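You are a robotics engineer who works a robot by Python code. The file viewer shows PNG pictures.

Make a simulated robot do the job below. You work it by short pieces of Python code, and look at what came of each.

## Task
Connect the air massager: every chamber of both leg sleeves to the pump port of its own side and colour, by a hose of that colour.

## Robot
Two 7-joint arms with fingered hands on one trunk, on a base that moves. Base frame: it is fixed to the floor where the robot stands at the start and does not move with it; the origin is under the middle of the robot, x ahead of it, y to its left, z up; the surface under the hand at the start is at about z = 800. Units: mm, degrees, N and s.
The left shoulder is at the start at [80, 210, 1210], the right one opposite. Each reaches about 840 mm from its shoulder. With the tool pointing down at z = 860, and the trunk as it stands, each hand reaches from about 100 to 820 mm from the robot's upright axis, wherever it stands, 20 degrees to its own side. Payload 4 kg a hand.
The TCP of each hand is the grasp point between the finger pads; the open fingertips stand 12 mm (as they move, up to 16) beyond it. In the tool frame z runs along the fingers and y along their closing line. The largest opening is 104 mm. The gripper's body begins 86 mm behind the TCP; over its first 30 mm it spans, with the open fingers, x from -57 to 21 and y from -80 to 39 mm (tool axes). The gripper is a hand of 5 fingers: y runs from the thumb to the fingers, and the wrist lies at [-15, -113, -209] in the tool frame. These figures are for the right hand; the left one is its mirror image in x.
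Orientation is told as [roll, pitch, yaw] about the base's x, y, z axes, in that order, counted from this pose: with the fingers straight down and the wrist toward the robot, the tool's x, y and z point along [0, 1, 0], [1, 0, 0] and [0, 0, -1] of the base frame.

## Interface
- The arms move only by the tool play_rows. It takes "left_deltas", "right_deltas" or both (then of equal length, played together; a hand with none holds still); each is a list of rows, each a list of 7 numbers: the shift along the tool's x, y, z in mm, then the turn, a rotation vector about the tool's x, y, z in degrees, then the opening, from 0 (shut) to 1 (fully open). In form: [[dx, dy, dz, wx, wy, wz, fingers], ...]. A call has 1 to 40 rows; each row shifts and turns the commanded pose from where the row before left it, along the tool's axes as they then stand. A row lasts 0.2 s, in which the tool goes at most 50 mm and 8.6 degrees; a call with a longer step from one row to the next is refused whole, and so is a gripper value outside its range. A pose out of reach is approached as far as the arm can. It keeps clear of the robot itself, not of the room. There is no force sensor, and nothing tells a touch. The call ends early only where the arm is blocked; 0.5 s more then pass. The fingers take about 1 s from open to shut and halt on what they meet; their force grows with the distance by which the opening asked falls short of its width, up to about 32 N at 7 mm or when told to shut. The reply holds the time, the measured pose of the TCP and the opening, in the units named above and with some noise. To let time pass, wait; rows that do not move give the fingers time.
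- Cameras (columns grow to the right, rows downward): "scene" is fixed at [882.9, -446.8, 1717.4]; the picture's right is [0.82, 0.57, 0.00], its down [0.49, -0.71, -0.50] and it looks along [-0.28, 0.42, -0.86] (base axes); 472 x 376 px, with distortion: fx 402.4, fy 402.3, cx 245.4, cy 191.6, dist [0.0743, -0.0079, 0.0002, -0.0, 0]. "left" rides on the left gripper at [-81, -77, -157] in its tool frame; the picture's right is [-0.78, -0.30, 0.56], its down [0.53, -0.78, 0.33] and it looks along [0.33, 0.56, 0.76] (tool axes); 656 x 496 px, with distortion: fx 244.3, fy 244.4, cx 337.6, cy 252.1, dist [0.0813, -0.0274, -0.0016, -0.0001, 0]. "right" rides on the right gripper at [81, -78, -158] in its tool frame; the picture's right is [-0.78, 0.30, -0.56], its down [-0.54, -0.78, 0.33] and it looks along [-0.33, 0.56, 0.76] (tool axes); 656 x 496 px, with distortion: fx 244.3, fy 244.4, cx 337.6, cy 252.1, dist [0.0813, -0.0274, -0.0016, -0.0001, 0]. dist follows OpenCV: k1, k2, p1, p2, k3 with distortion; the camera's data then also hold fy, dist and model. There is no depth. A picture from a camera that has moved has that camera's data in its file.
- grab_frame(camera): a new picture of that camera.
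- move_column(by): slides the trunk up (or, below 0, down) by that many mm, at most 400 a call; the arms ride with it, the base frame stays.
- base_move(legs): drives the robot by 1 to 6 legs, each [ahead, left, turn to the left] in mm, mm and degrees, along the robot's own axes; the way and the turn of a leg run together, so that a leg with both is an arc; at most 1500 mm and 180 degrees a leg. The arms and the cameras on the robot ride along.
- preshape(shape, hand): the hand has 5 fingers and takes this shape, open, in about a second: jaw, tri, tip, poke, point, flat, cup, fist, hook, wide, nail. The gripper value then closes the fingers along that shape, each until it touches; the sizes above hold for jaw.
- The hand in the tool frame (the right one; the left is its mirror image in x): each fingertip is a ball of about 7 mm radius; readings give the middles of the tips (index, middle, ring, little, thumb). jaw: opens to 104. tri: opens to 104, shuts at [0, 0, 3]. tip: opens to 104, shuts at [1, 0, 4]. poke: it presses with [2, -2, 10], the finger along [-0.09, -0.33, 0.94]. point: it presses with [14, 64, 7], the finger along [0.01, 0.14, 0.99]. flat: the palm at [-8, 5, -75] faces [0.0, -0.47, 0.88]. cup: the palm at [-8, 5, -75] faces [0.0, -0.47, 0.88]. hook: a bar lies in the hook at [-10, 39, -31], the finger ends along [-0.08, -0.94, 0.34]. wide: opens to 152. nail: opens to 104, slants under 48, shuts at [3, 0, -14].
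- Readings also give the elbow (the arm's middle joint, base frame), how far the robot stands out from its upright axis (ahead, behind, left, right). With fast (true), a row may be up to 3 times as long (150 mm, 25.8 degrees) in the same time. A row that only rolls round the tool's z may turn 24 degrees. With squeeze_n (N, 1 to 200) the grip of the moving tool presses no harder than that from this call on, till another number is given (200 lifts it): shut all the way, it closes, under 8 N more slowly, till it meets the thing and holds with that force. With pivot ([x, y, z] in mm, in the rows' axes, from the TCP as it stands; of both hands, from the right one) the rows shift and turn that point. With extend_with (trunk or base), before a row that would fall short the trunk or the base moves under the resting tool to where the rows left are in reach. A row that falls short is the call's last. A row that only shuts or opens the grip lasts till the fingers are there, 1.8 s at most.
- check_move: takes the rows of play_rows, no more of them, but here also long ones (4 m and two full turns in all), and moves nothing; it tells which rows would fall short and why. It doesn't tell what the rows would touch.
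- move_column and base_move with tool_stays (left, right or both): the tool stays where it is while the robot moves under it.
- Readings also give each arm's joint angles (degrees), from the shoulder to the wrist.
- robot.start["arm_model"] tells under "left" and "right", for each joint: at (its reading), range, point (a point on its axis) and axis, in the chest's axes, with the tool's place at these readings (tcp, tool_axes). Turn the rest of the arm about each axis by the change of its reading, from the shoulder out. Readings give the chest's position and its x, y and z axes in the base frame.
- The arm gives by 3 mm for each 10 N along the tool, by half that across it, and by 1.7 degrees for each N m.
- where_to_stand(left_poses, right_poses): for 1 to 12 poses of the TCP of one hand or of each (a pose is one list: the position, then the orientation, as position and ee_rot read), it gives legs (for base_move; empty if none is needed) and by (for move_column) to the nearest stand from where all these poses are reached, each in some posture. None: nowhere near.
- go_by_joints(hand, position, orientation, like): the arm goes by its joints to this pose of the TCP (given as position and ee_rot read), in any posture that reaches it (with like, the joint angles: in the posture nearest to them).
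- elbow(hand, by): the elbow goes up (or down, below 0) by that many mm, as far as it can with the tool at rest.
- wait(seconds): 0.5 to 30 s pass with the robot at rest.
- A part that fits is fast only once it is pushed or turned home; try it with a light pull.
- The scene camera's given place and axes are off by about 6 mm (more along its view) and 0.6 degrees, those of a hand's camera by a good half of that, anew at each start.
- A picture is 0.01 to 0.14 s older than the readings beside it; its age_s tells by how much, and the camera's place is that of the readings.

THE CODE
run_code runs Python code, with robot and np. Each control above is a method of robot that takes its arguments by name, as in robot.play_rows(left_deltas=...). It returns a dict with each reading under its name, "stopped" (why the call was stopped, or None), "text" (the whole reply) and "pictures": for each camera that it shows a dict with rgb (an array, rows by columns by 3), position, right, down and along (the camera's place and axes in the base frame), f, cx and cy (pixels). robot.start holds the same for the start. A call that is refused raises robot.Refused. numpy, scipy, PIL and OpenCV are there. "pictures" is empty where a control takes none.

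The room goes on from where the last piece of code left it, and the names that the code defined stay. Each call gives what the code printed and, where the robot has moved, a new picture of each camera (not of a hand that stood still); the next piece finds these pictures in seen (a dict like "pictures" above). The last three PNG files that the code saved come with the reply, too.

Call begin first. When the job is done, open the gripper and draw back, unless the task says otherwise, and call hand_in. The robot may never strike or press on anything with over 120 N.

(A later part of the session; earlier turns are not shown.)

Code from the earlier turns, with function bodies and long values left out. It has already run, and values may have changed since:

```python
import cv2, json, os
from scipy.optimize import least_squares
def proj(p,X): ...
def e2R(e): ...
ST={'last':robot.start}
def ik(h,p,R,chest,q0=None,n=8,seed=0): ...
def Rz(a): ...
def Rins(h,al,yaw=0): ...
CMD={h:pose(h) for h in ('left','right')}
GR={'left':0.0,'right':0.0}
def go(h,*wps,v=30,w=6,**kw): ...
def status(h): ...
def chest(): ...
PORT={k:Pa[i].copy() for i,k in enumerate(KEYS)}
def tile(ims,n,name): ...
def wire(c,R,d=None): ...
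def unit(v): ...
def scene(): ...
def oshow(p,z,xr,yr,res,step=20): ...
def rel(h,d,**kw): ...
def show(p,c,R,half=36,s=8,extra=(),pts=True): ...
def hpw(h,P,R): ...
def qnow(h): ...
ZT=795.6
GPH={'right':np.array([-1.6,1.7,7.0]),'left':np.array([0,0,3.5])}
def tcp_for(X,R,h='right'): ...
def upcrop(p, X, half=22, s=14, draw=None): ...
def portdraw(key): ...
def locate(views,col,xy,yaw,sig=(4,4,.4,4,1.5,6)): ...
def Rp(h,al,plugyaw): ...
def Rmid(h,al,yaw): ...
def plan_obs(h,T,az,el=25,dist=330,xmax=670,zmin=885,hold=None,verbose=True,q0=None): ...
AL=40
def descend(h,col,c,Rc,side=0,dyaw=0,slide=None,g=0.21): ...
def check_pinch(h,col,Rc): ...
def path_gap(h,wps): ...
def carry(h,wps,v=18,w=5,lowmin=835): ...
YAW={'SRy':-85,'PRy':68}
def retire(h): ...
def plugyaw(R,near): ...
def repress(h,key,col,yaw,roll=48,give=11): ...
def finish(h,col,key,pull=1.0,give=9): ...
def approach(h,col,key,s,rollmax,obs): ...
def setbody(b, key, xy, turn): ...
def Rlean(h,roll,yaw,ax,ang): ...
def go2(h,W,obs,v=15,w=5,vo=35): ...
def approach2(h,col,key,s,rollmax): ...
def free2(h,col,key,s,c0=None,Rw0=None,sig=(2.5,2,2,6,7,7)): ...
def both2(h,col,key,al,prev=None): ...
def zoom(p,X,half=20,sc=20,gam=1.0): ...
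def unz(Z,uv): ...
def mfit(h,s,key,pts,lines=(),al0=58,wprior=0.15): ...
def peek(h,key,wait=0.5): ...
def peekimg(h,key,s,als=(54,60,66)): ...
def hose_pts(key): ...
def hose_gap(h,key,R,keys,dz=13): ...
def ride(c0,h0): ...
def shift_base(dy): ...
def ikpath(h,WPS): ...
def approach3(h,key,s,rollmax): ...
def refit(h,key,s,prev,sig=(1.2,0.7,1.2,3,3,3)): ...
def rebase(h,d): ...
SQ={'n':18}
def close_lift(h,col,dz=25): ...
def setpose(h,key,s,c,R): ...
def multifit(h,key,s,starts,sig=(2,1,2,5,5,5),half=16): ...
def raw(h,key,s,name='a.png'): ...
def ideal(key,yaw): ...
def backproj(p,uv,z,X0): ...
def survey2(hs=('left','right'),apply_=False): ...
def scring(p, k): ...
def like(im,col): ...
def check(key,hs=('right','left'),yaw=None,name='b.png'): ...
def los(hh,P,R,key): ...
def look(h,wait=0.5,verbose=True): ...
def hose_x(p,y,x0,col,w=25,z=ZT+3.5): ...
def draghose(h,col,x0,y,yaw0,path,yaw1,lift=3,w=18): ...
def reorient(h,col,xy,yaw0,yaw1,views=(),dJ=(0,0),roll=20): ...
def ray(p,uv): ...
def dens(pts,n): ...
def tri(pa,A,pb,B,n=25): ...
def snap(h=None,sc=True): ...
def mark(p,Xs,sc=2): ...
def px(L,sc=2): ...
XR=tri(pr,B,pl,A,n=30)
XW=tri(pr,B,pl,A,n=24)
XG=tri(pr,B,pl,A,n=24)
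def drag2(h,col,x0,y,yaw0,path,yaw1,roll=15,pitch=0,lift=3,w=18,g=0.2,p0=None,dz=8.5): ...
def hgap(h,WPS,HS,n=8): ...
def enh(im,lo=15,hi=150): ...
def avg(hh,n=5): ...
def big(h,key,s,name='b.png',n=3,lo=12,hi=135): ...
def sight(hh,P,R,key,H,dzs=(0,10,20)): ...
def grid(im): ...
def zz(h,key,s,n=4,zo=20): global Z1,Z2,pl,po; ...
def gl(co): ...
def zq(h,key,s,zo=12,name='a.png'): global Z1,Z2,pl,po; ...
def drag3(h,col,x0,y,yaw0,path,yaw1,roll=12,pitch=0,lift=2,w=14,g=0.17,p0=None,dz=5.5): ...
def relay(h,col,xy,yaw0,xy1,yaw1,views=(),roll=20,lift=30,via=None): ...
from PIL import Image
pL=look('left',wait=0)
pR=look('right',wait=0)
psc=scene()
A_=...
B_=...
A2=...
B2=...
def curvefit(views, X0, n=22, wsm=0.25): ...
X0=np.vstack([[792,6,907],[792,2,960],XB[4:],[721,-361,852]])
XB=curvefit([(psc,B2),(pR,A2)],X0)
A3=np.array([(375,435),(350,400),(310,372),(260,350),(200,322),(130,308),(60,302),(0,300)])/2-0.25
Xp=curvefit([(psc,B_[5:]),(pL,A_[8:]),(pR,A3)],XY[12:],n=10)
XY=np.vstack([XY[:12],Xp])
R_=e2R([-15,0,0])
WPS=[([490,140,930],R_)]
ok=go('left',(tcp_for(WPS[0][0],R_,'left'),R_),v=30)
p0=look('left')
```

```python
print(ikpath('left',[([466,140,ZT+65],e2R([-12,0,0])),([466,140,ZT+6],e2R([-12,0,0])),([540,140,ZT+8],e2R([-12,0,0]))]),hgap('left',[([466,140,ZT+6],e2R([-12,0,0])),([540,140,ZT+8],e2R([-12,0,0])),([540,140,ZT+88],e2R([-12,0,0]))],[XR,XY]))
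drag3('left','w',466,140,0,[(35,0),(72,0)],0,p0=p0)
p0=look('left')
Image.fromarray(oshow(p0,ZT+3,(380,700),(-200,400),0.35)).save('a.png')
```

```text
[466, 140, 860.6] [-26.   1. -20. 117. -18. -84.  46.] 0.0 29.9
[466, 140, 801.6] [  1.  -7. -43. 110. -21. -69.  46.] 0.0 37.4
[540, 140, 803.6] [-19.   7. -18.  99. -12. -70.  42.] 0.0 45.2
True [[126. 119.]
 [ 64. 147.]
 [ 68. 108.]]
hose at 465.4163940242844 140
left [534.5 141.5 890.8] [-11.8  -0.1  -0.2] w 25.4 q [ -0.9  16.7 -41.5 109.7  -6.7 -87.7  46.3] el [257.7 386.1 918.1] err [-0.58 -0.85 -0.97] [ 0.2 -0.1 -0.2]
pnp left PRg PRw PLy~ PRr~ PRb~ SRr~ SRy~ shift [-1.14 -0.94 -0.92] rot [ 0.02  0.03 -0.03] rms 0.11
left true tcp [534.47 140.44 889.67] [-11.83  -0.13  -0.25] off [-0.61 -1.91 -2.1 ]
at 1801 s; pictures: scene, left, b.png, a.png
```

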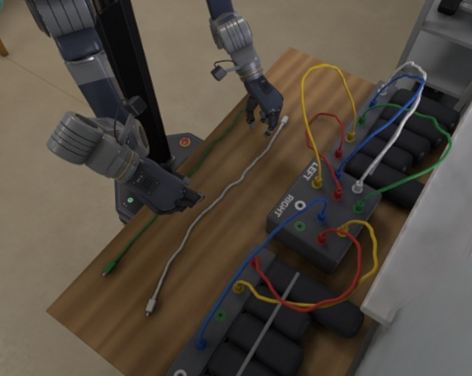

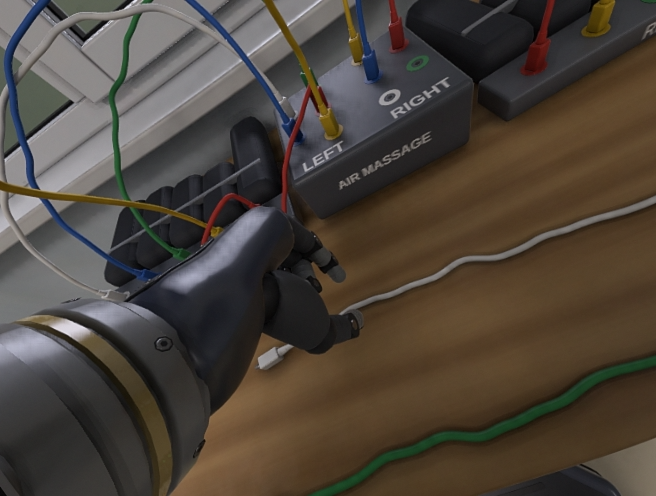

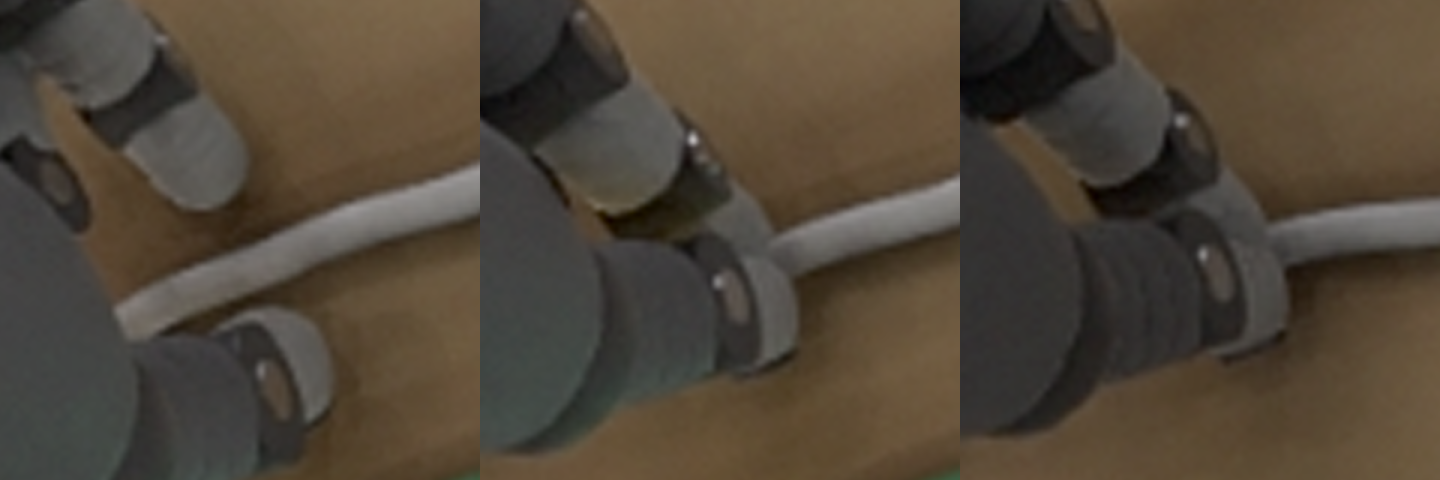

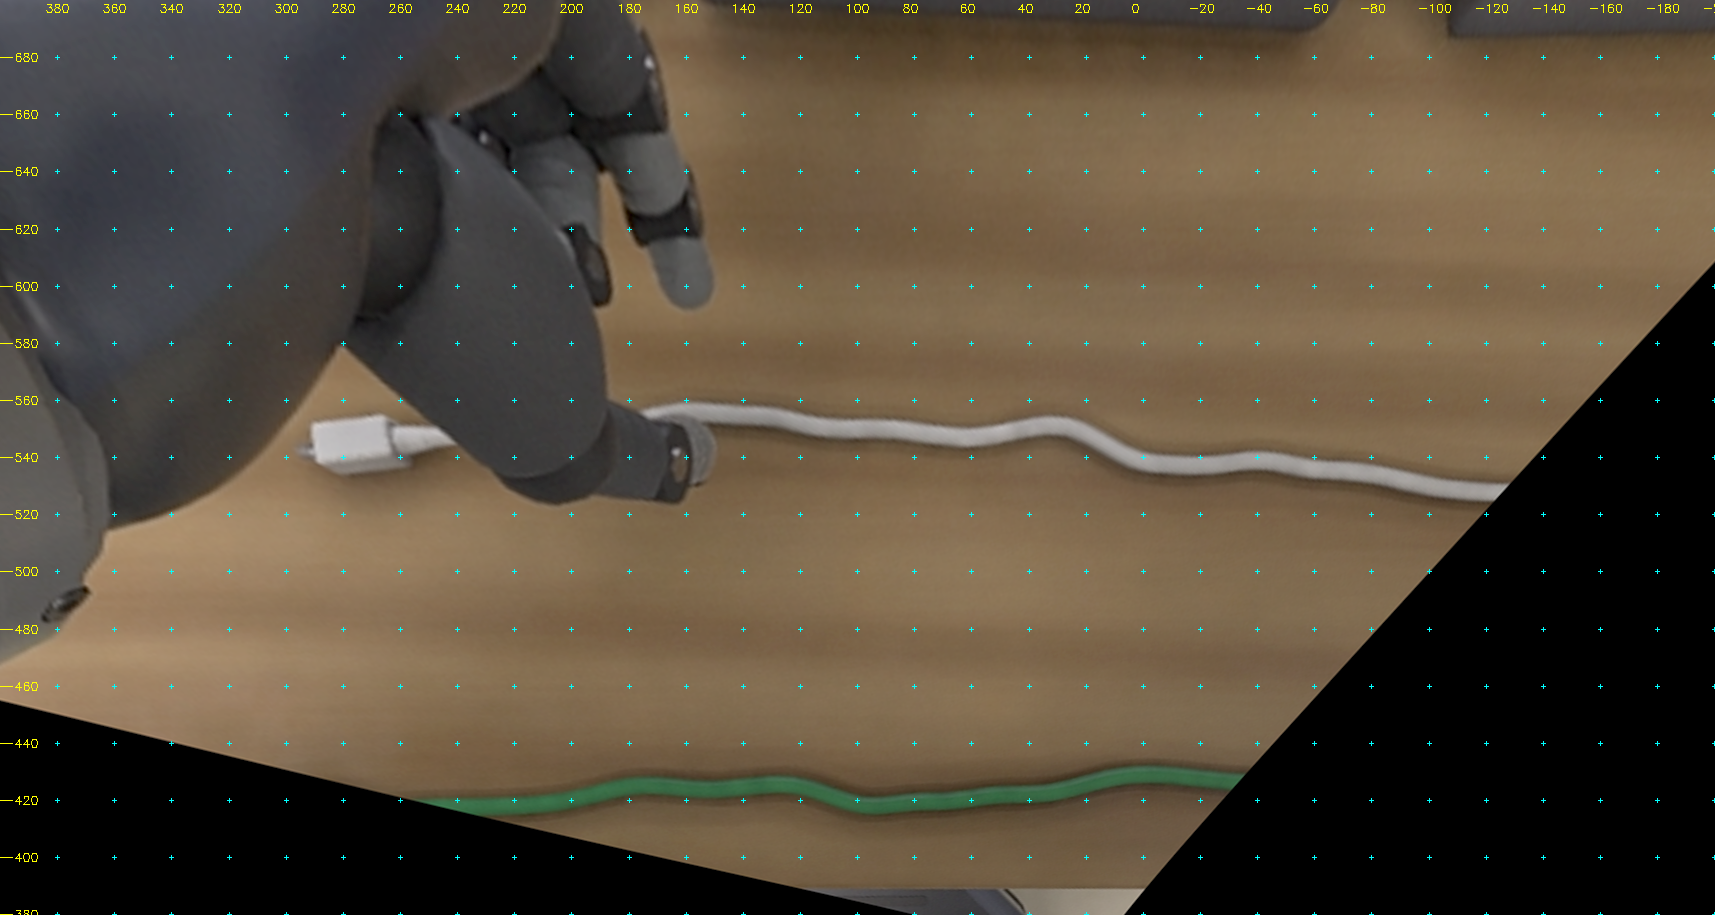

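```python
def hg(hh,P,R,HS):
    Y,r=hpw(hh,P,R); return [round(float((np.linalg.norm(Y[:,None]-dens(H,80)[None],axis=2)-r[:,None]).min()-3)) for H in HS]
PoL,RoL=plan_obs('left',PORT['SLb']+[0,-20,10],172,18,270,680,850,q0=[23,5,-8,107,46,-60,10]); print(hg('left',PoL,RoL,[XR,XY,XW,XG]))
sv=CMD['left']; 
for az in (-175,-165,-155):
    PoR,RoR=plan_obs('right',PORT['SLr']+[0,10,10],az,18,270,660,850,hold=(PoL,RoL),q0=[23,5,-8,107,-46,-60,-10]); print(hg('right',PoR,RoR,[XR,XY]),sight('right',PoR,RoR,'SLr',XR,dzs=(0,25)))
```

```text
obs left [619. 575. 871.] [ 20. -34.  -1.] q [ 32.  -0.   2.  99.  35. -30. -53.] cost 1.1 dist 271 az 173 el 20 gap 346 low 850
[135, 220, 110, 218]
obs right [572.  46. 874.] [-11. -48.  -4.] q [ 60. -46. -50. 101. -18.  15. -24.] cost 6.5 dist 324 az -166 el 13 gap 59 low 850
[161, 149] [1.2, 7.3]
obs right [567.  37. 872.] [-21. -42.   2.] q [ -4. -15. -28. 104. -85. -47.  66.] cost 4.8 dist 325 az -166 el 13 gap 59 low 850
[171, 152] [1.7, 7.3]
obs right [634.  32. 876.] [-39. -30.  39.] q [  8.  -8. -20. 104. -13. -20. -23.] cost 3.8 dist 319 az -152 el 12 gap 58 low 856
[126, 93] [8.8, 7.3]
at 1801 s; pictures: none, as the robot has not moved
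```

```python
R1_=e2R([0,-15,0])
WPS=[([500,200,915],e2R([-8,-5,0])),([500,480,915],R1_),(PoL+RoL@GPH['left']+[-40,0,25],RoL),(PoL+RoL@GPH['left'],RoL)]
print(ikpath('left',WPS),hgap('left',WPS,[XR,XY,XW]))
ok=go('left',*[(tcp_for(X,R,'left'),R) for X,R in WPS],v=35); print(ok); status('left')
WPS=[(PoR+RoR@GPH['right']+[-50,-30,60],RoR),(PoR+RoR@GPH['right'],RoR)]
print(ikpath('right',WPS),hgap('right',WPS,[XR,XY,XB]),path_gap('right',[(tcp_for(X,R,'right'),R) for X,R in WPS]))
ok=go('right',*[(tcp_for(X,R,'right'),R) for X,R in WPS],v=25); print(ok); status('right')
def gapview(p,keys,name,hf=16,lo=10,hi=170):
    ims=[]
    for k in keys:
        X=PORT[k]+[0,0,14]; ims.append(enh(upcrop(p,X,hf,384//(2*hf)),lo,hi))
    for k in keys:
        X=PORT[k]+[0,0,14]; ims.append(enh(upcrop(p,X,hf,384//(2*hf),wire(*ideal(k,YAW[k]))+portdraw(k)),lo,hi))
    tile(ims,len(keys),name)
pl_=look('left'); pl_['rgb']=avg('left',3).round().astype(np.uint8); pr_=look('right'); pr_['rgb']=avg('right',3).round().astype(np.uint8)
gapview(pl_,['SLw','SLb','SLg','SLy','SLr'],'a.png'); gapview(pr_,['SLb','SLg','SLy','SLr'],'b.png')
```

```text
[500, 200, 915] [-34.   4.  -0. 125. -16. -89.  31.] 0.0 22.2
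[500, 480, 915] [-22. -10.  57. 128.  33. -75. -25.] 0.0 19.2
[582.1  576.84 892.79] [ -8.  -8.  42. 108.  36. -34. -49.] 0.0 38.8
[622.1  576.84 867.79] [ 12.  -0.  21.  99.  35. -30. -53.] 0.0 48.2
True [[102. 100. 254.]
 [ 71.  99. 207.]
 [158. 214. 145.]
 [135. 220. 110.]]
True
left [618.4 576.5 873.1] [ 20.4 -34.5  -1. ] w 25.4 q [ 32.7  -1.    0.8  99.6  36.  -30.2 -54.5] el [165.3 360.3 911.4] err [-0.8   1.79  2.17] [ 0.32 -0.25 -0.09]
[590.83  -0.28 932.8 ] [ -1. -16.  -6. 122.   0. -29. -36.] 0.0 25.5
[640.83  29.72 872.8 ] [ -9.  -8.  -5. 104. -17. -21. -18.] 0.0 43.4
True [[184. 126. 165.]
 [126.  93. 138.]] (292, 878)
True
right [633.1  32.1 875.4] [-39.4 -30.2  39.6] w 25.7 q [  6.7  -8.9 -17.8 104.6 -10.3 -19.6 -26.6] el [122.  -47.1 918.1] err [-1.31  0.3  -0.38] [ 0.01 -0.3   0.45]
pnp left SLb~ SLw~ shift [-2.23 -4.63 -0.98] rot [0.21 0.59 0.  ] rms 0.09
left true tcp [617.25 571.22 869.42] [ 19.94 -34.31  -1.14] off [-1.95 -3.49 -1.51]
pnp: no rings
right true tcp [633.33  33.37 877.26] [-39.46 -30.12  39.6 ] off [-1.08  1.57  1.48]
at 1810 s; pictures: scene, right, left, a.png, b.png
```

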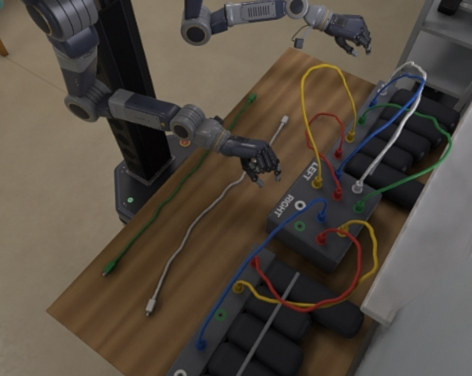

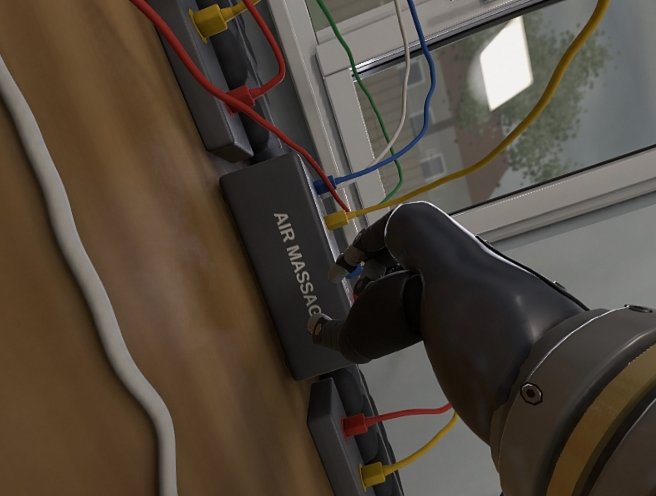

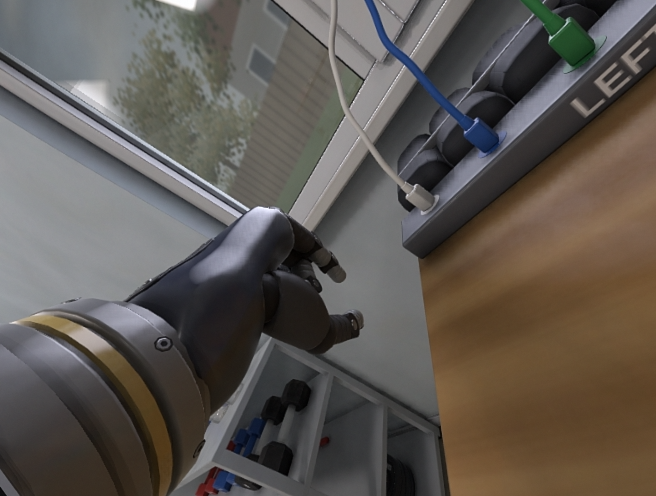

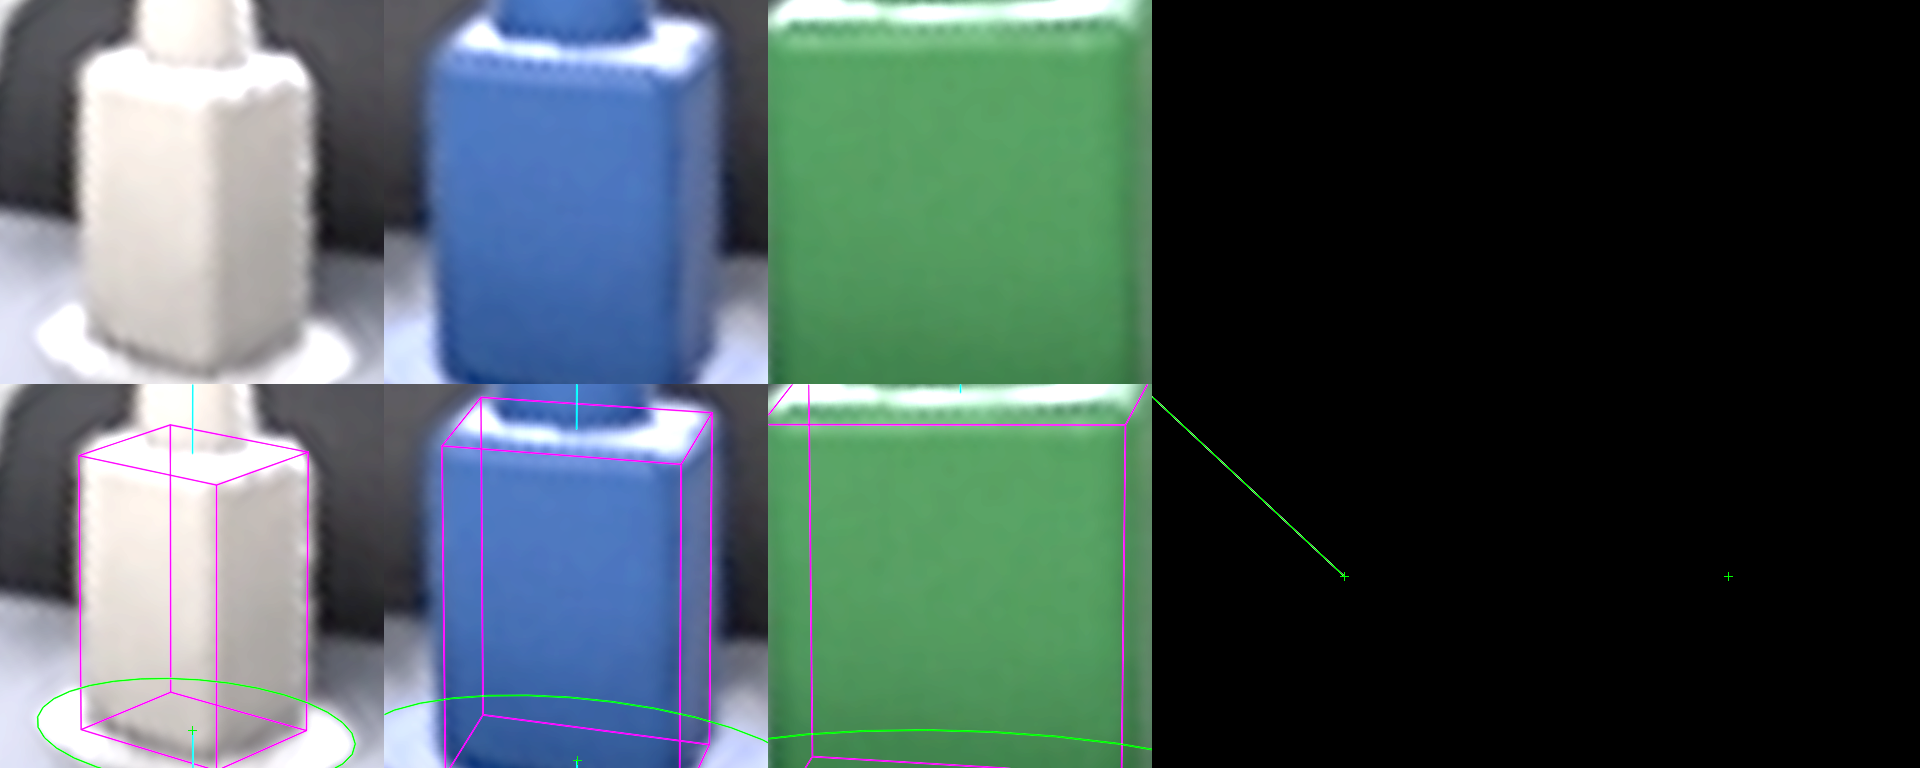

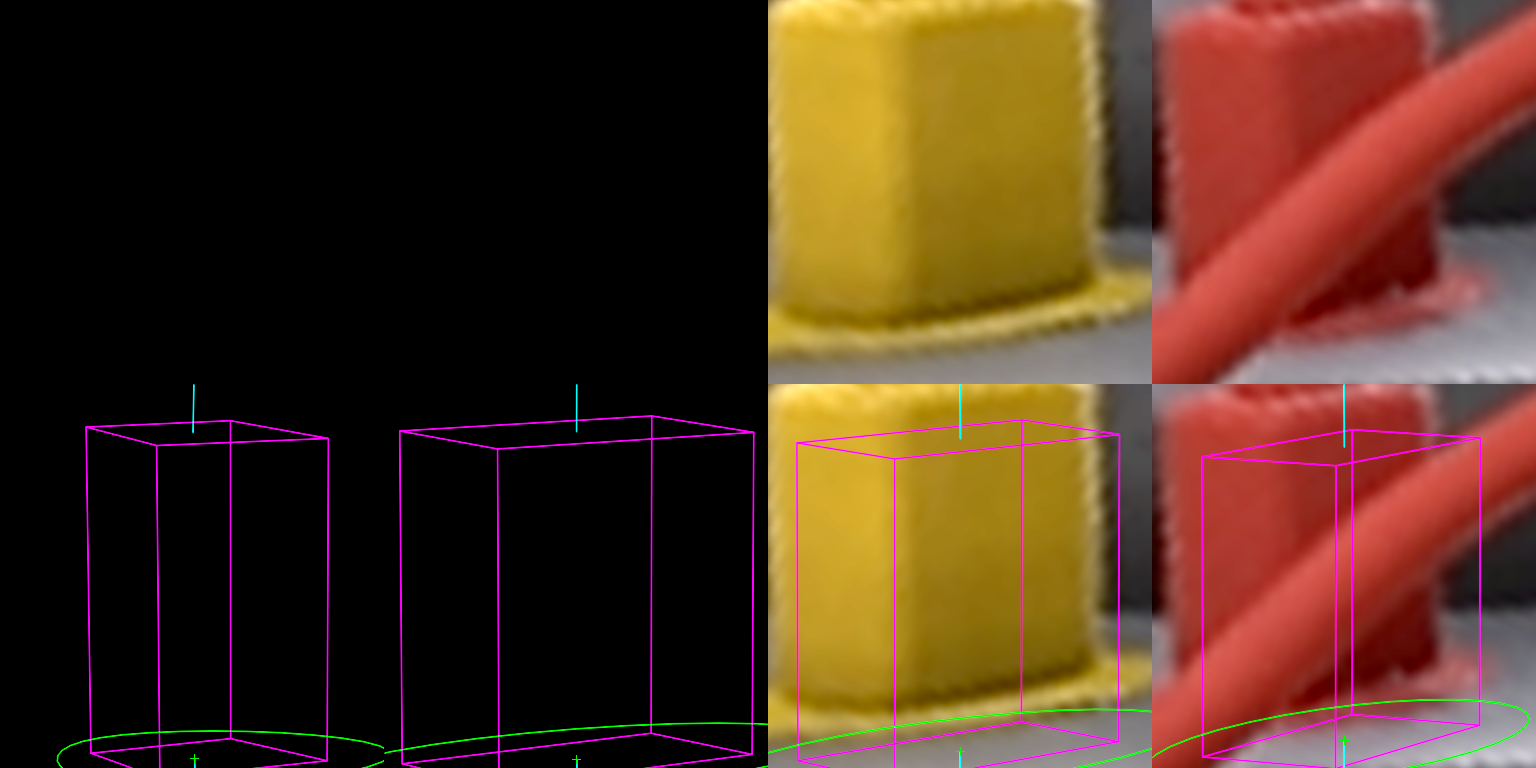

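```python
def rect(p,X,hw=18,hh=22,res=0.1):
    X=np.array(X,float); v=unit(X-p['position']); r=unit(np.cross(v,[0,0,1])); u=np.cross(r,v)
    a,b=np.meshgrid(np.arange(-hw,hw,res),np.arange(hh,-hh,-res)); Q=X+a[...,None]*r+b[...,None]*u
    uv=proj(p,Q.reshape(-1,3)).reshape(a.shape+(2,)).astype(np.float32)
    im=cv2.remap(p['rgb'],uv[...,0],uv[...,1],cv2.INTER_CUBIC).astype(float)
    im=(np.clip(im/max(np.percentile(im,99.5),1),0,1)**0.8*255).astype(np.uint8)
    return im,np.degrees(np.arcsin(-v[2]))
def gv(lst,name,n=5):
    ims=[]
    for p,k in lst:
        im,el=rect(p,PORT[k]+[0,0,12]); im=np.ascontiguousarray(im); cv2.putText(im,'%s el%.0f d%.0f'%(k,el,np.linalg.norm(p['position']-PORT[k])),(4,16),0,0.55,(255,255,255),1); ims.append(im)
    while len(ims)%n and len(ims)>n: ims.append(np.zeros_like(ims[0]))
    Image.fromarray(np.vstack([np.hstack(ims[i:i+n]) for i in range(0,len(ims),n)])).save(name)
gv([(pl_,'SLw'),(pl_,'SLb'),(pl_,'SLg'),(pr_,'SLy'),(pr_,'SLr'),(pr_,'SRr'),(pr_,'SRy'),(pr_,'PLy'),(pr_,'PLb')],'a.png')
```

```text
at 1810 s; pictures: a.png
```

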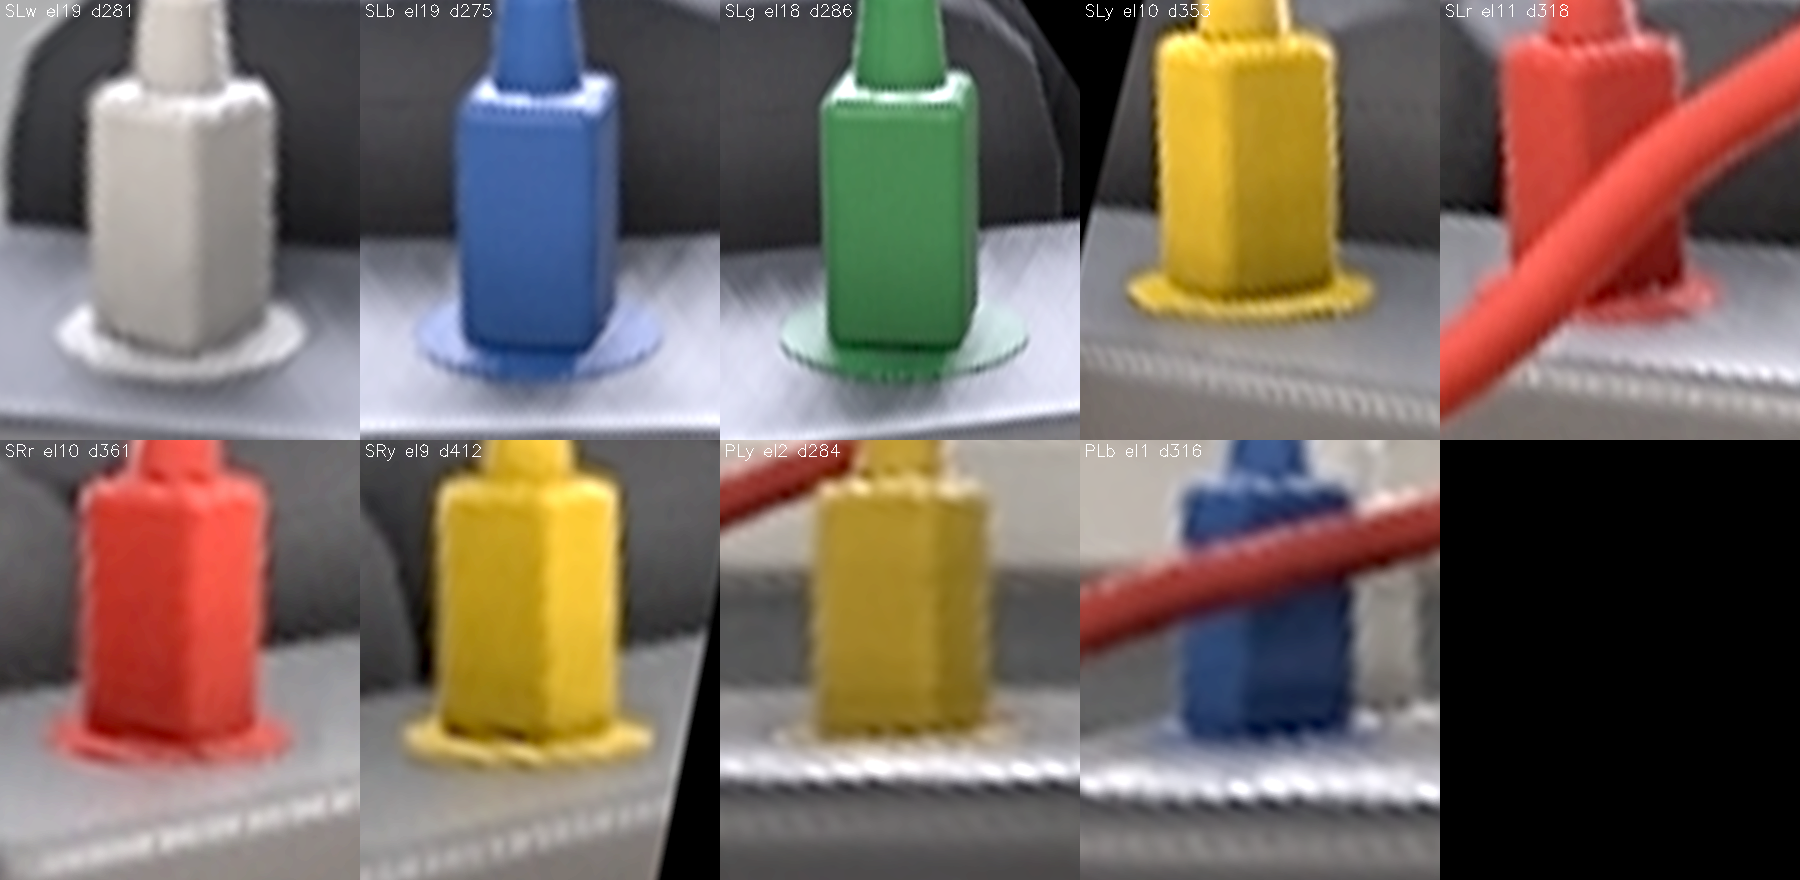

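```python
WL=[(PoL+[-60,0,50],RoL),(np.array([500,520,1020.]),e2R([-30,-5,10]))]
WR=[(PoR+[-50,-30,60],RoR),(np.array([550,-200,1010.]),e2R([15,-10,0]))]
print(path_gap('left',WL),path_gap('right',WR))
print(go2('right',WR,WL,v=25,w=6,vo=25)); status('left'); status('right')
shift_base(-120); status('left'); status('right')
p0=look('right'); pL=look('left',wait=0)
Image.fromarray(oshow(p0,ZT+3,(380,780),(-500,60),0.35)).save('a.png')
```

```text
(301, 908) (293, 878)
True
left [ 503.3  520.8 1020.5] [-29.6  -5.2   9.6] w 25.4 q [  47.9   28.6    8.3  113.6   51.2 -115.4   -3.1] el [273.4 461.5 937.7] err [3.3 0.8 0.5] [ 0.43 -0.13 -0.36]
right [ 550.2 -199.7 1012.7] [ 15.1 -10.1   0.6] w 25.7 q [  31.    32.1   18.3  110.1   36.8 -111.7  -22.2] el [ 314.4 -117.3  944.4] err [0.2 0.3 2.7] [ 0.1  -0.1   0.62]
None [104.5, 40.0, 0.2]
left err [2.26 0.26 0.4 ] [ 0.43 -0.13 -0.34]
right err [1.05 2.38 0.8 ] [ 0.   -0.1   0.52]
left [ 502.8  398.3 1020.4] [-29.6  -5.2   9.6] w 25.4 q [  47.8   28.6    8.3  113.6   51.2 -115.3   -3.1] el [274.3 343.9 937.3] err [2.26 0.26 0.4 ] [ 0.43 -0.13 -0.34]
right [ 551.3 -319.6 1010.8] [ 15.  -10.1   0.5] w 25.7 q [  30.9   32.    18.3  110.2   36.7 -111.5  -22.3] el [ 311.1 -235.7  945.9] err [1.05 2.38 0.8 ] [ 0.   -0.1   0.52]
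pnp right PRg PRw SRg SRr~ SRy~ shift [-0.32 -0.54  0.23] rot [-0.   -0.02 -0.09] rms 0.07
right true tcp [ 550.78 -319.09 1011.04] [ 14.91 -10.16   0.77] off [0.53 2.88 1.04]
pnp left PRw SLy~ SLg~ shift [ 2.7  -3.1  -2.93] rot [ 0.02  0.02 -0.06] rms 0.18
left true tcp [ 505.69  396.97 1017.74] [-29.51  -5.26   9.63] off [ 5.14 -1.08 -2.26]
at 1816 s; pictures: scene, right, left, a.png
```

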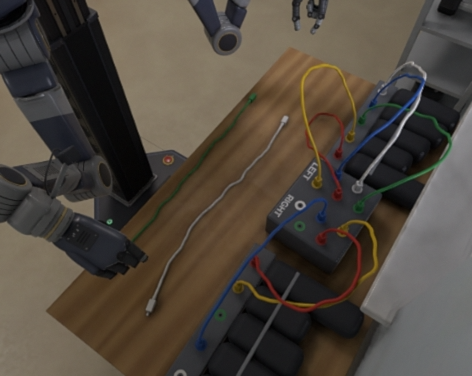

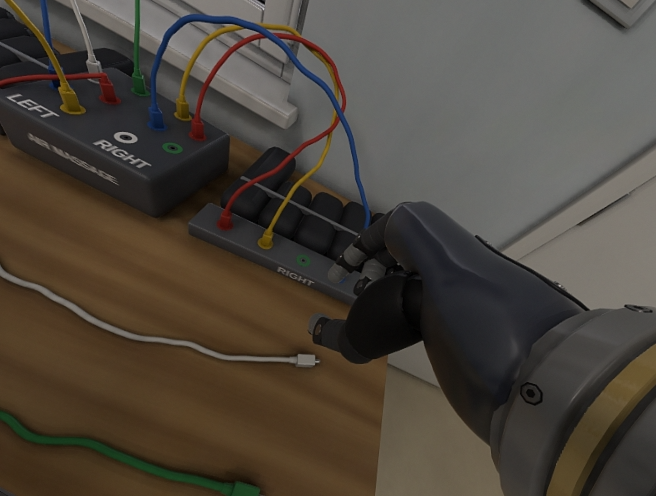

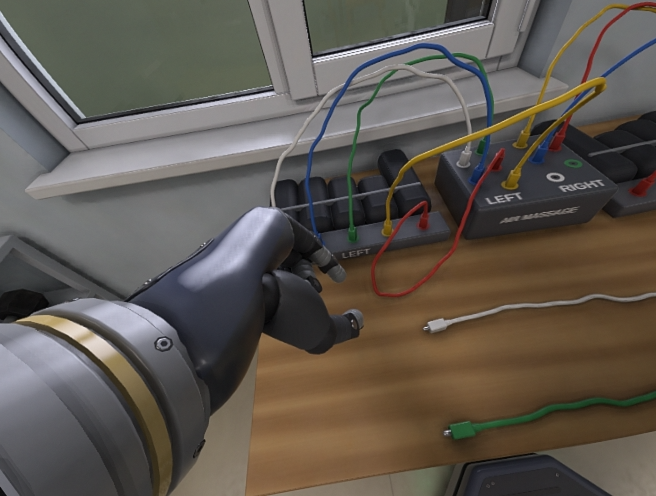

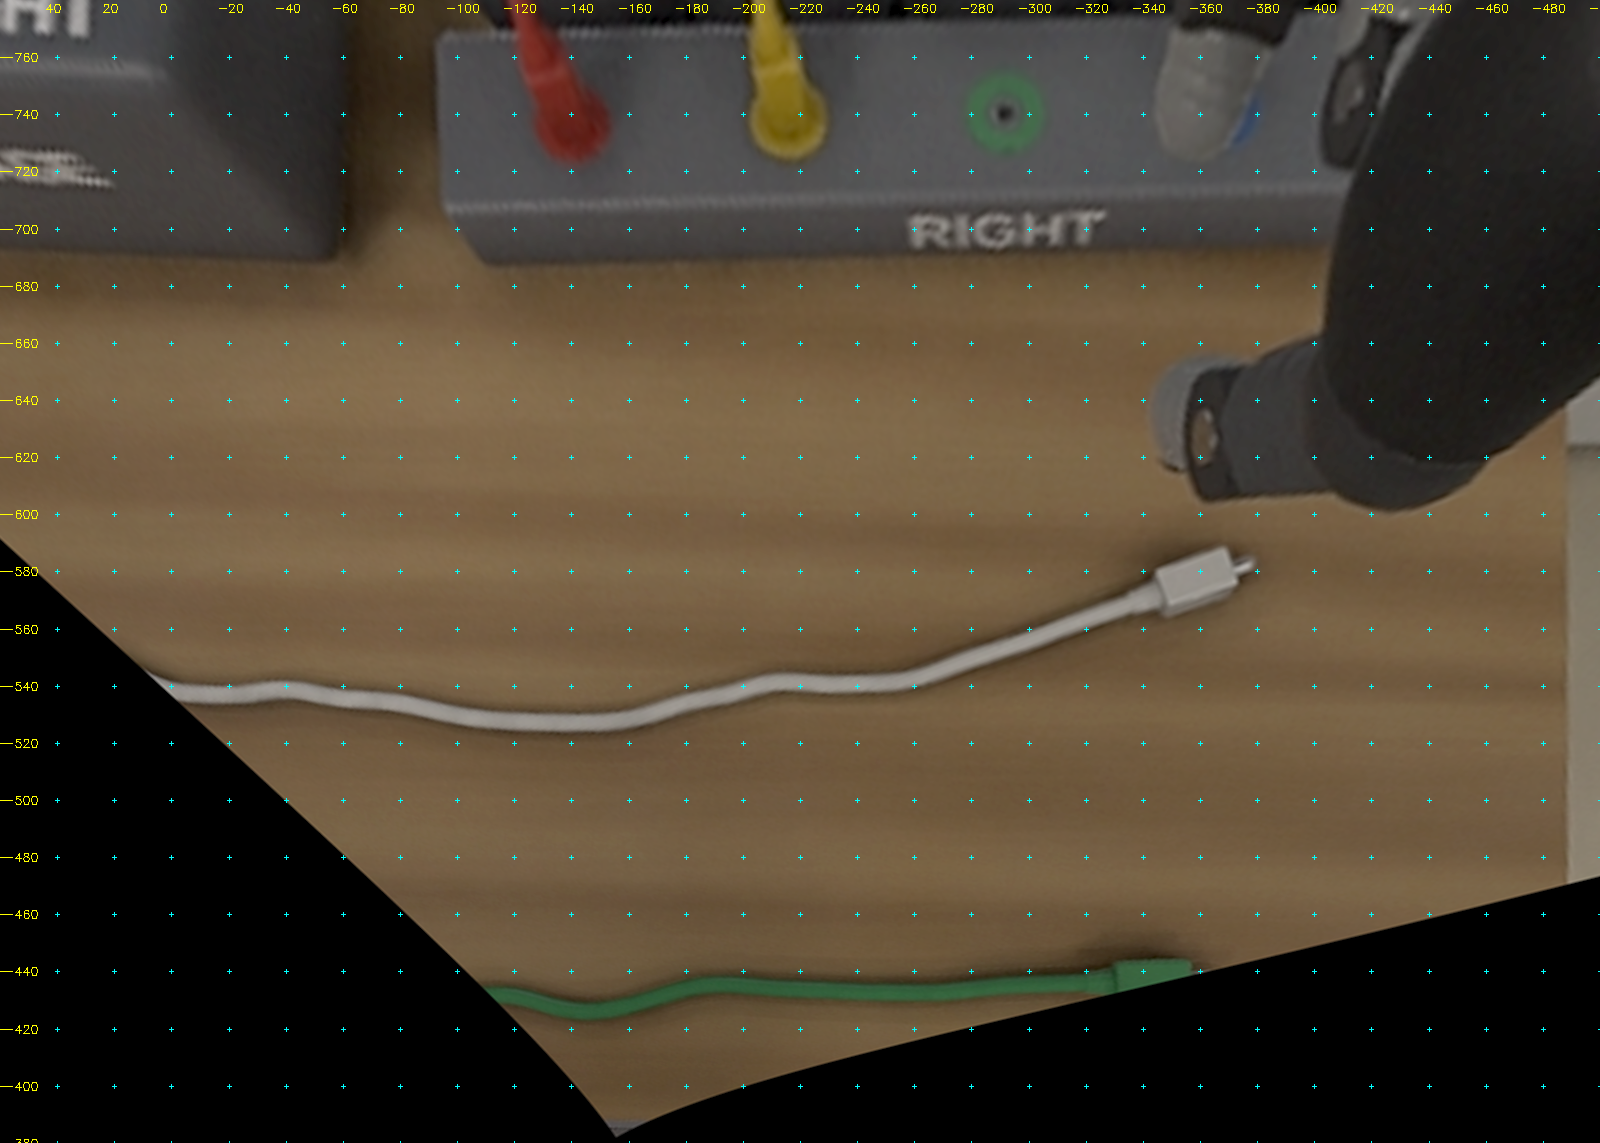

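```python
h='right'; col='g'; key='SRg'; xy=np.array([437,-343.]); yw=-88
for y_ in (-60,-70,-80,-90):
    R=Rins(h,50,y_); P=tcp_for(PORT[key]+[0,0,13],R,h); print(y_,hose_gap(h,key,R,['SRb','SRy']),hg(h,P,R,[XB]),ik(h,P,R,chest(),q0=qnow(h),n=1)[0].round())
Rpk=Rp(h,AL,yw); a=Rz(yw)[:,0]
WPS=[([475,-345,930],e2R([10,0,0])),([460,-350,900],e2R([-20,0,0])),(np.r_[xy,878]+15*a,Rpk),(np.r_[xy,ZT+8],Rpk)]
print(AL,ikpath(h,WPS))
GR[h]=0.21
ok=go(h,(tcp_for(*WPS[0],h),WPS[0][1]),v=30); print(ok); p0=look(h,verbose=False)
if ok:
    ok=go(h,*[(tcp_for(X,R,h),R) for X,R in WPS[1:3]],v=20); print(ok); p=look(h); status(h)
    c,Rc=locate([p0,p],col,xy,yw)
    xr=(c[0]-60,c[0]+60); yr=(c[1]-120,c[1]+120)
    Image.fromarray(np.hstack([show(p0,c,Rc,24,10),show(p,c,Rc,24,10),cv2.resize(oshow(p0,ZT+3,xr,yr,0.25),(960,480))])).save('a.png')
```

```text
-60 {'SRb': 23.1, 'SRy': 44.5} [23] [  3.  13.  19.  84.   6. -38.  51.]
-70 {'SRb': 31.4, 'SRy': 42.7} [32] [ -6.  13.  23.  85. -16. -38.  76.]
-80 {'SRb': 39.8, 'SRy': 41.4} [40] [-22.  15.  35.  83. -36. -42.  95.]
-90 {'SRb': 43.7, 'SRy': 40.9} [44] [-29.  19.  40.  80. -52. -48. 111.]
[475, -345, 930] [  70.   21.  -20.  114.   42. -107.  -24.] 0.0 8.1
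[460, -350, 900] [  4.  -2.  32. 129.   9. -86. -40.] 0.0 18.4
[ 437.52 -357.99  878.  ] [  9. -27.   4. 128. -33. -51. -23.] 0.0 19.2
[ 437.  -343.   803.6] [ 13. -30.  -2. 115. -47. -40.  -7.] 0.0 32.2
40 True
True
True
pnp: no rings
  (usual correction)
right true tcp [ 435.87 -348.01  882.41] [-49.7    0.09   2.78] off [0.27 3.65 1.14]
right [ 436.2 -349.9  884.4] [-49.9   0.    2.7] w 22.3 q [ 22.  -27.6  -3.6 128.4 -29.6 -47.7 -30.6] el [  38.9 -111.7  950.4] err [0.6  1.76 3.13] [0.1 0.  0.7]
plug [ 437.32 -342.64  802.64] yaw -87.8 roll -0.3 pitch -0.4 (0.54, 0.0)
at 1820 s; pictures: scene, right, a.png
```

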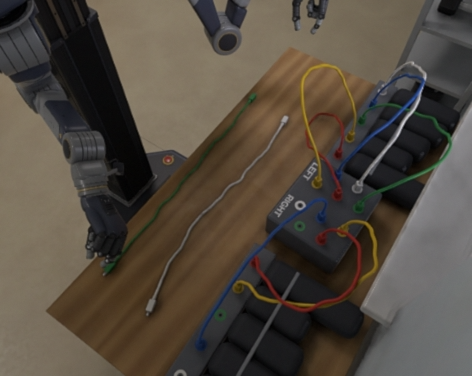

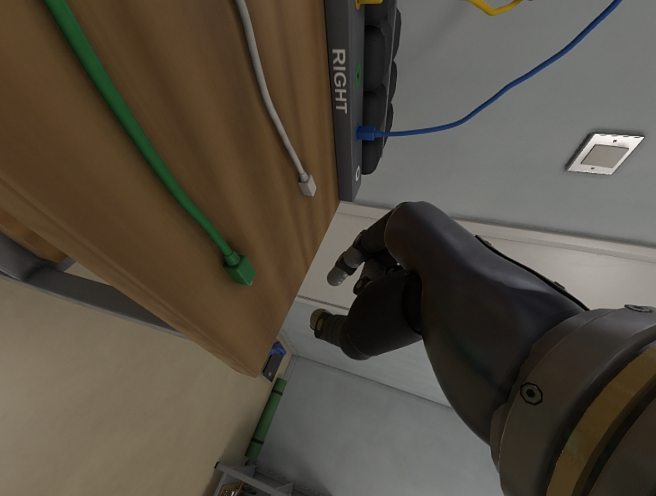

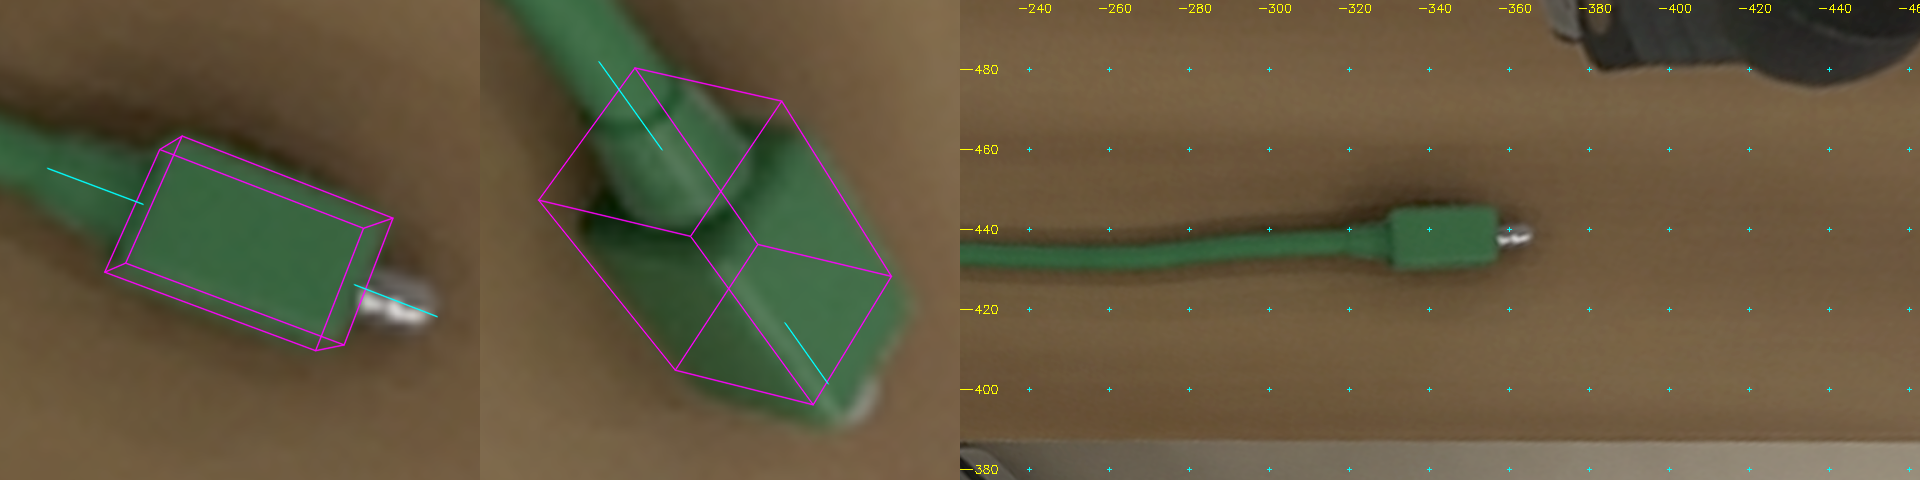

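```python
d=descend(h,col,c,Rz(-87.8)); Image.fromarray(ST['img']).save('a.png'); status(h)
```

```text
plug from pinch (along, across, up) [ 4.38  0.05 -0.99] (0.6, 0.0) err [1.64 2.28 2.12] [ 0.01 -0.2   0.5 ]
right [ 436.7 -335.9  808.3] [-50.   -0.2   2.7] w 19.6 q [ 25.4 -31.2  -7.7 115.7 -43.1 -34.3 -16. ] el [ 32.3 -96.1 962. ] err [1.64 2.28 2.12] [ 0.01 -0.2   0.5 ]
at 1824 s; pictures: scene, right, a.png
```

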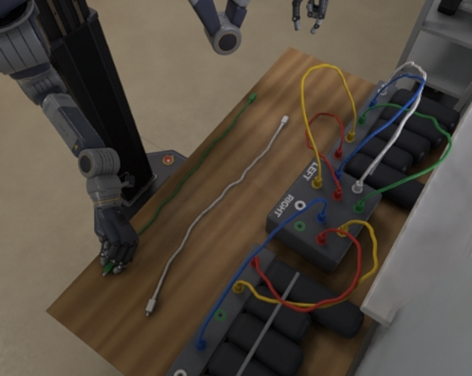

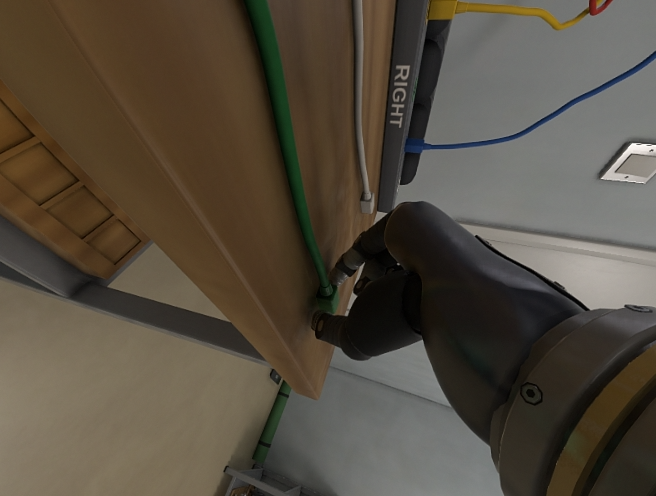

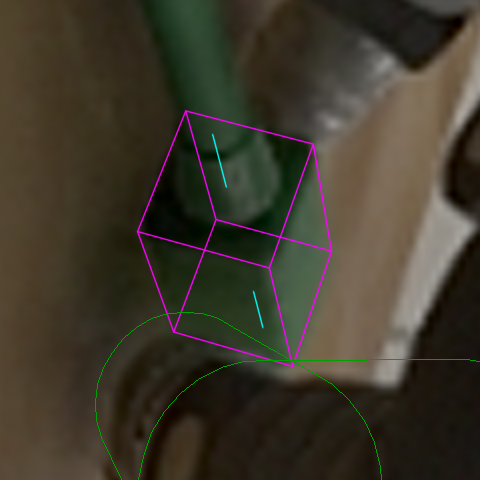

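```python
rel(h,Rz(-87.8)@np.array([2.0,0,0]),v=2); d=check_pinch(h,col,Rz(-87.8)); a=ST['img']
SQ['n']=24
al=close_lift(h,col); tile([a,ST['img2']],2,'a.png'); status(h)
```

```text
plug from pinch (along, across, up) [ 3.63  0.08 -1.29] (0.59, 0.1) err [1.67 1.47 4.22] [-0.19 -0.31  0.5 ]
held [ 0.42 -0.06  2.46] [39.78  2.28] (0.61, 0.0) [0.5, 10.1, 4.4] [0.5, -12.2, 2.3]
right [ 436.2 -338.6  830.3] [-49.9  -0.1   2.7] w 8.0 q [ 23.8 -30.9  -6.8 119.7 -39.7 -38.1 -19.7] el [  29.4 -102.7  962.7] err [ 1.07  1.57 -0.88] [ 0.1 -0.1  0.5]
at 1829 s; pictures: scene, right, a.png
```

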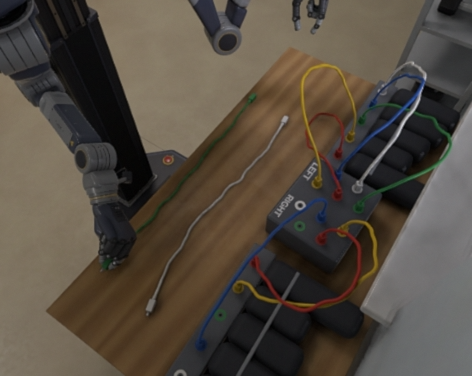

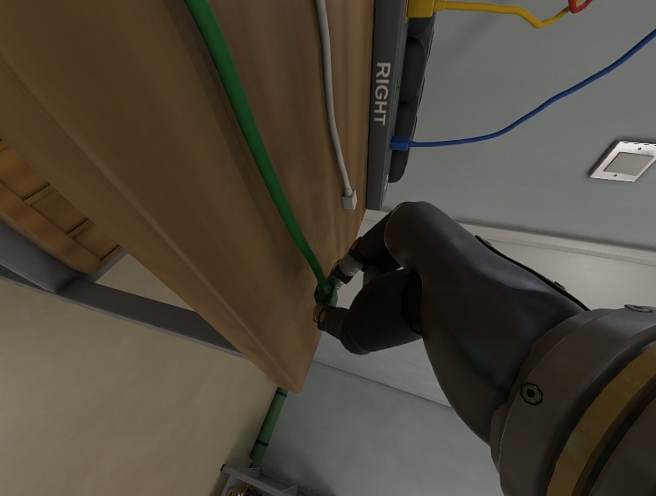

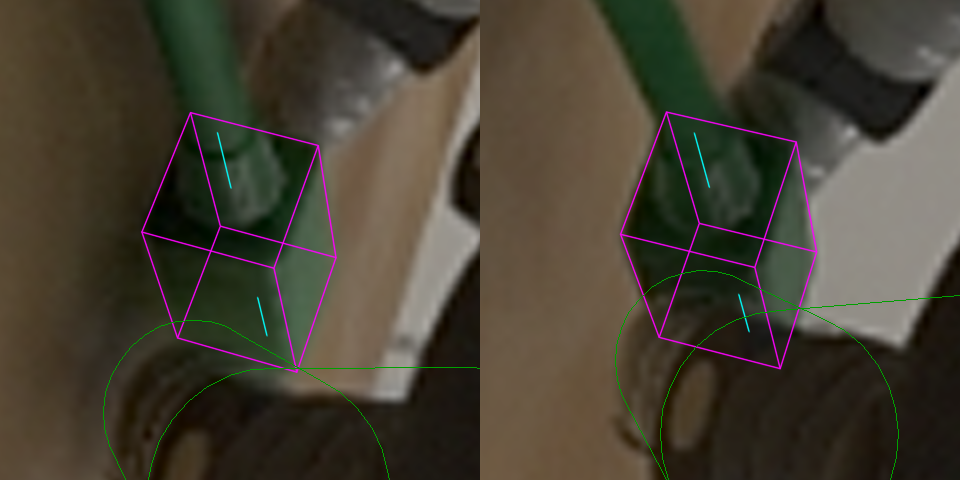

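```python
yaw=-78; Rn=CMD[h][1]
WPS=[([470,-343,890],Rn),([580,-320,1000],Rmid(h,44,yaw)),([680,-291,935],Rins(h,48,yaw))]
print(ikpath(h,WPS),hgap(h,WPS,[XB]))
ok=carry(h,WPS,v=18,w=5,lowmin=815); print(ok)
snap()
```

```text
[470, -343, 890] [ 28. -20. -15. 126. -35. -55. -29.] 0.0 21.3
[580, -320, 1000] [ 37. -15. -27.  99.  34.  44. -57.] 0.0 48.3
[680, -291, 935] [ 107.  -16.  -90.  109.  150.   47. -104.] 49.9 0.0
False [[224.]
 [144.]
 [ 56.]]
path gap, low 395 852
right [ 676.3 -287.   942.3] [ 47.9   0.  -77.5] w 6.4 q [ 11.2  13.3  -2.9 104.9 -22.5 -65.   85.9] el [ 235.7 -176.5  913.4] err [0.69 3.2  1.43] [-0.02  0.1   0.5 ]
True
at 1842 s; pictures: scene, right, a.png, b.png, c.png
```

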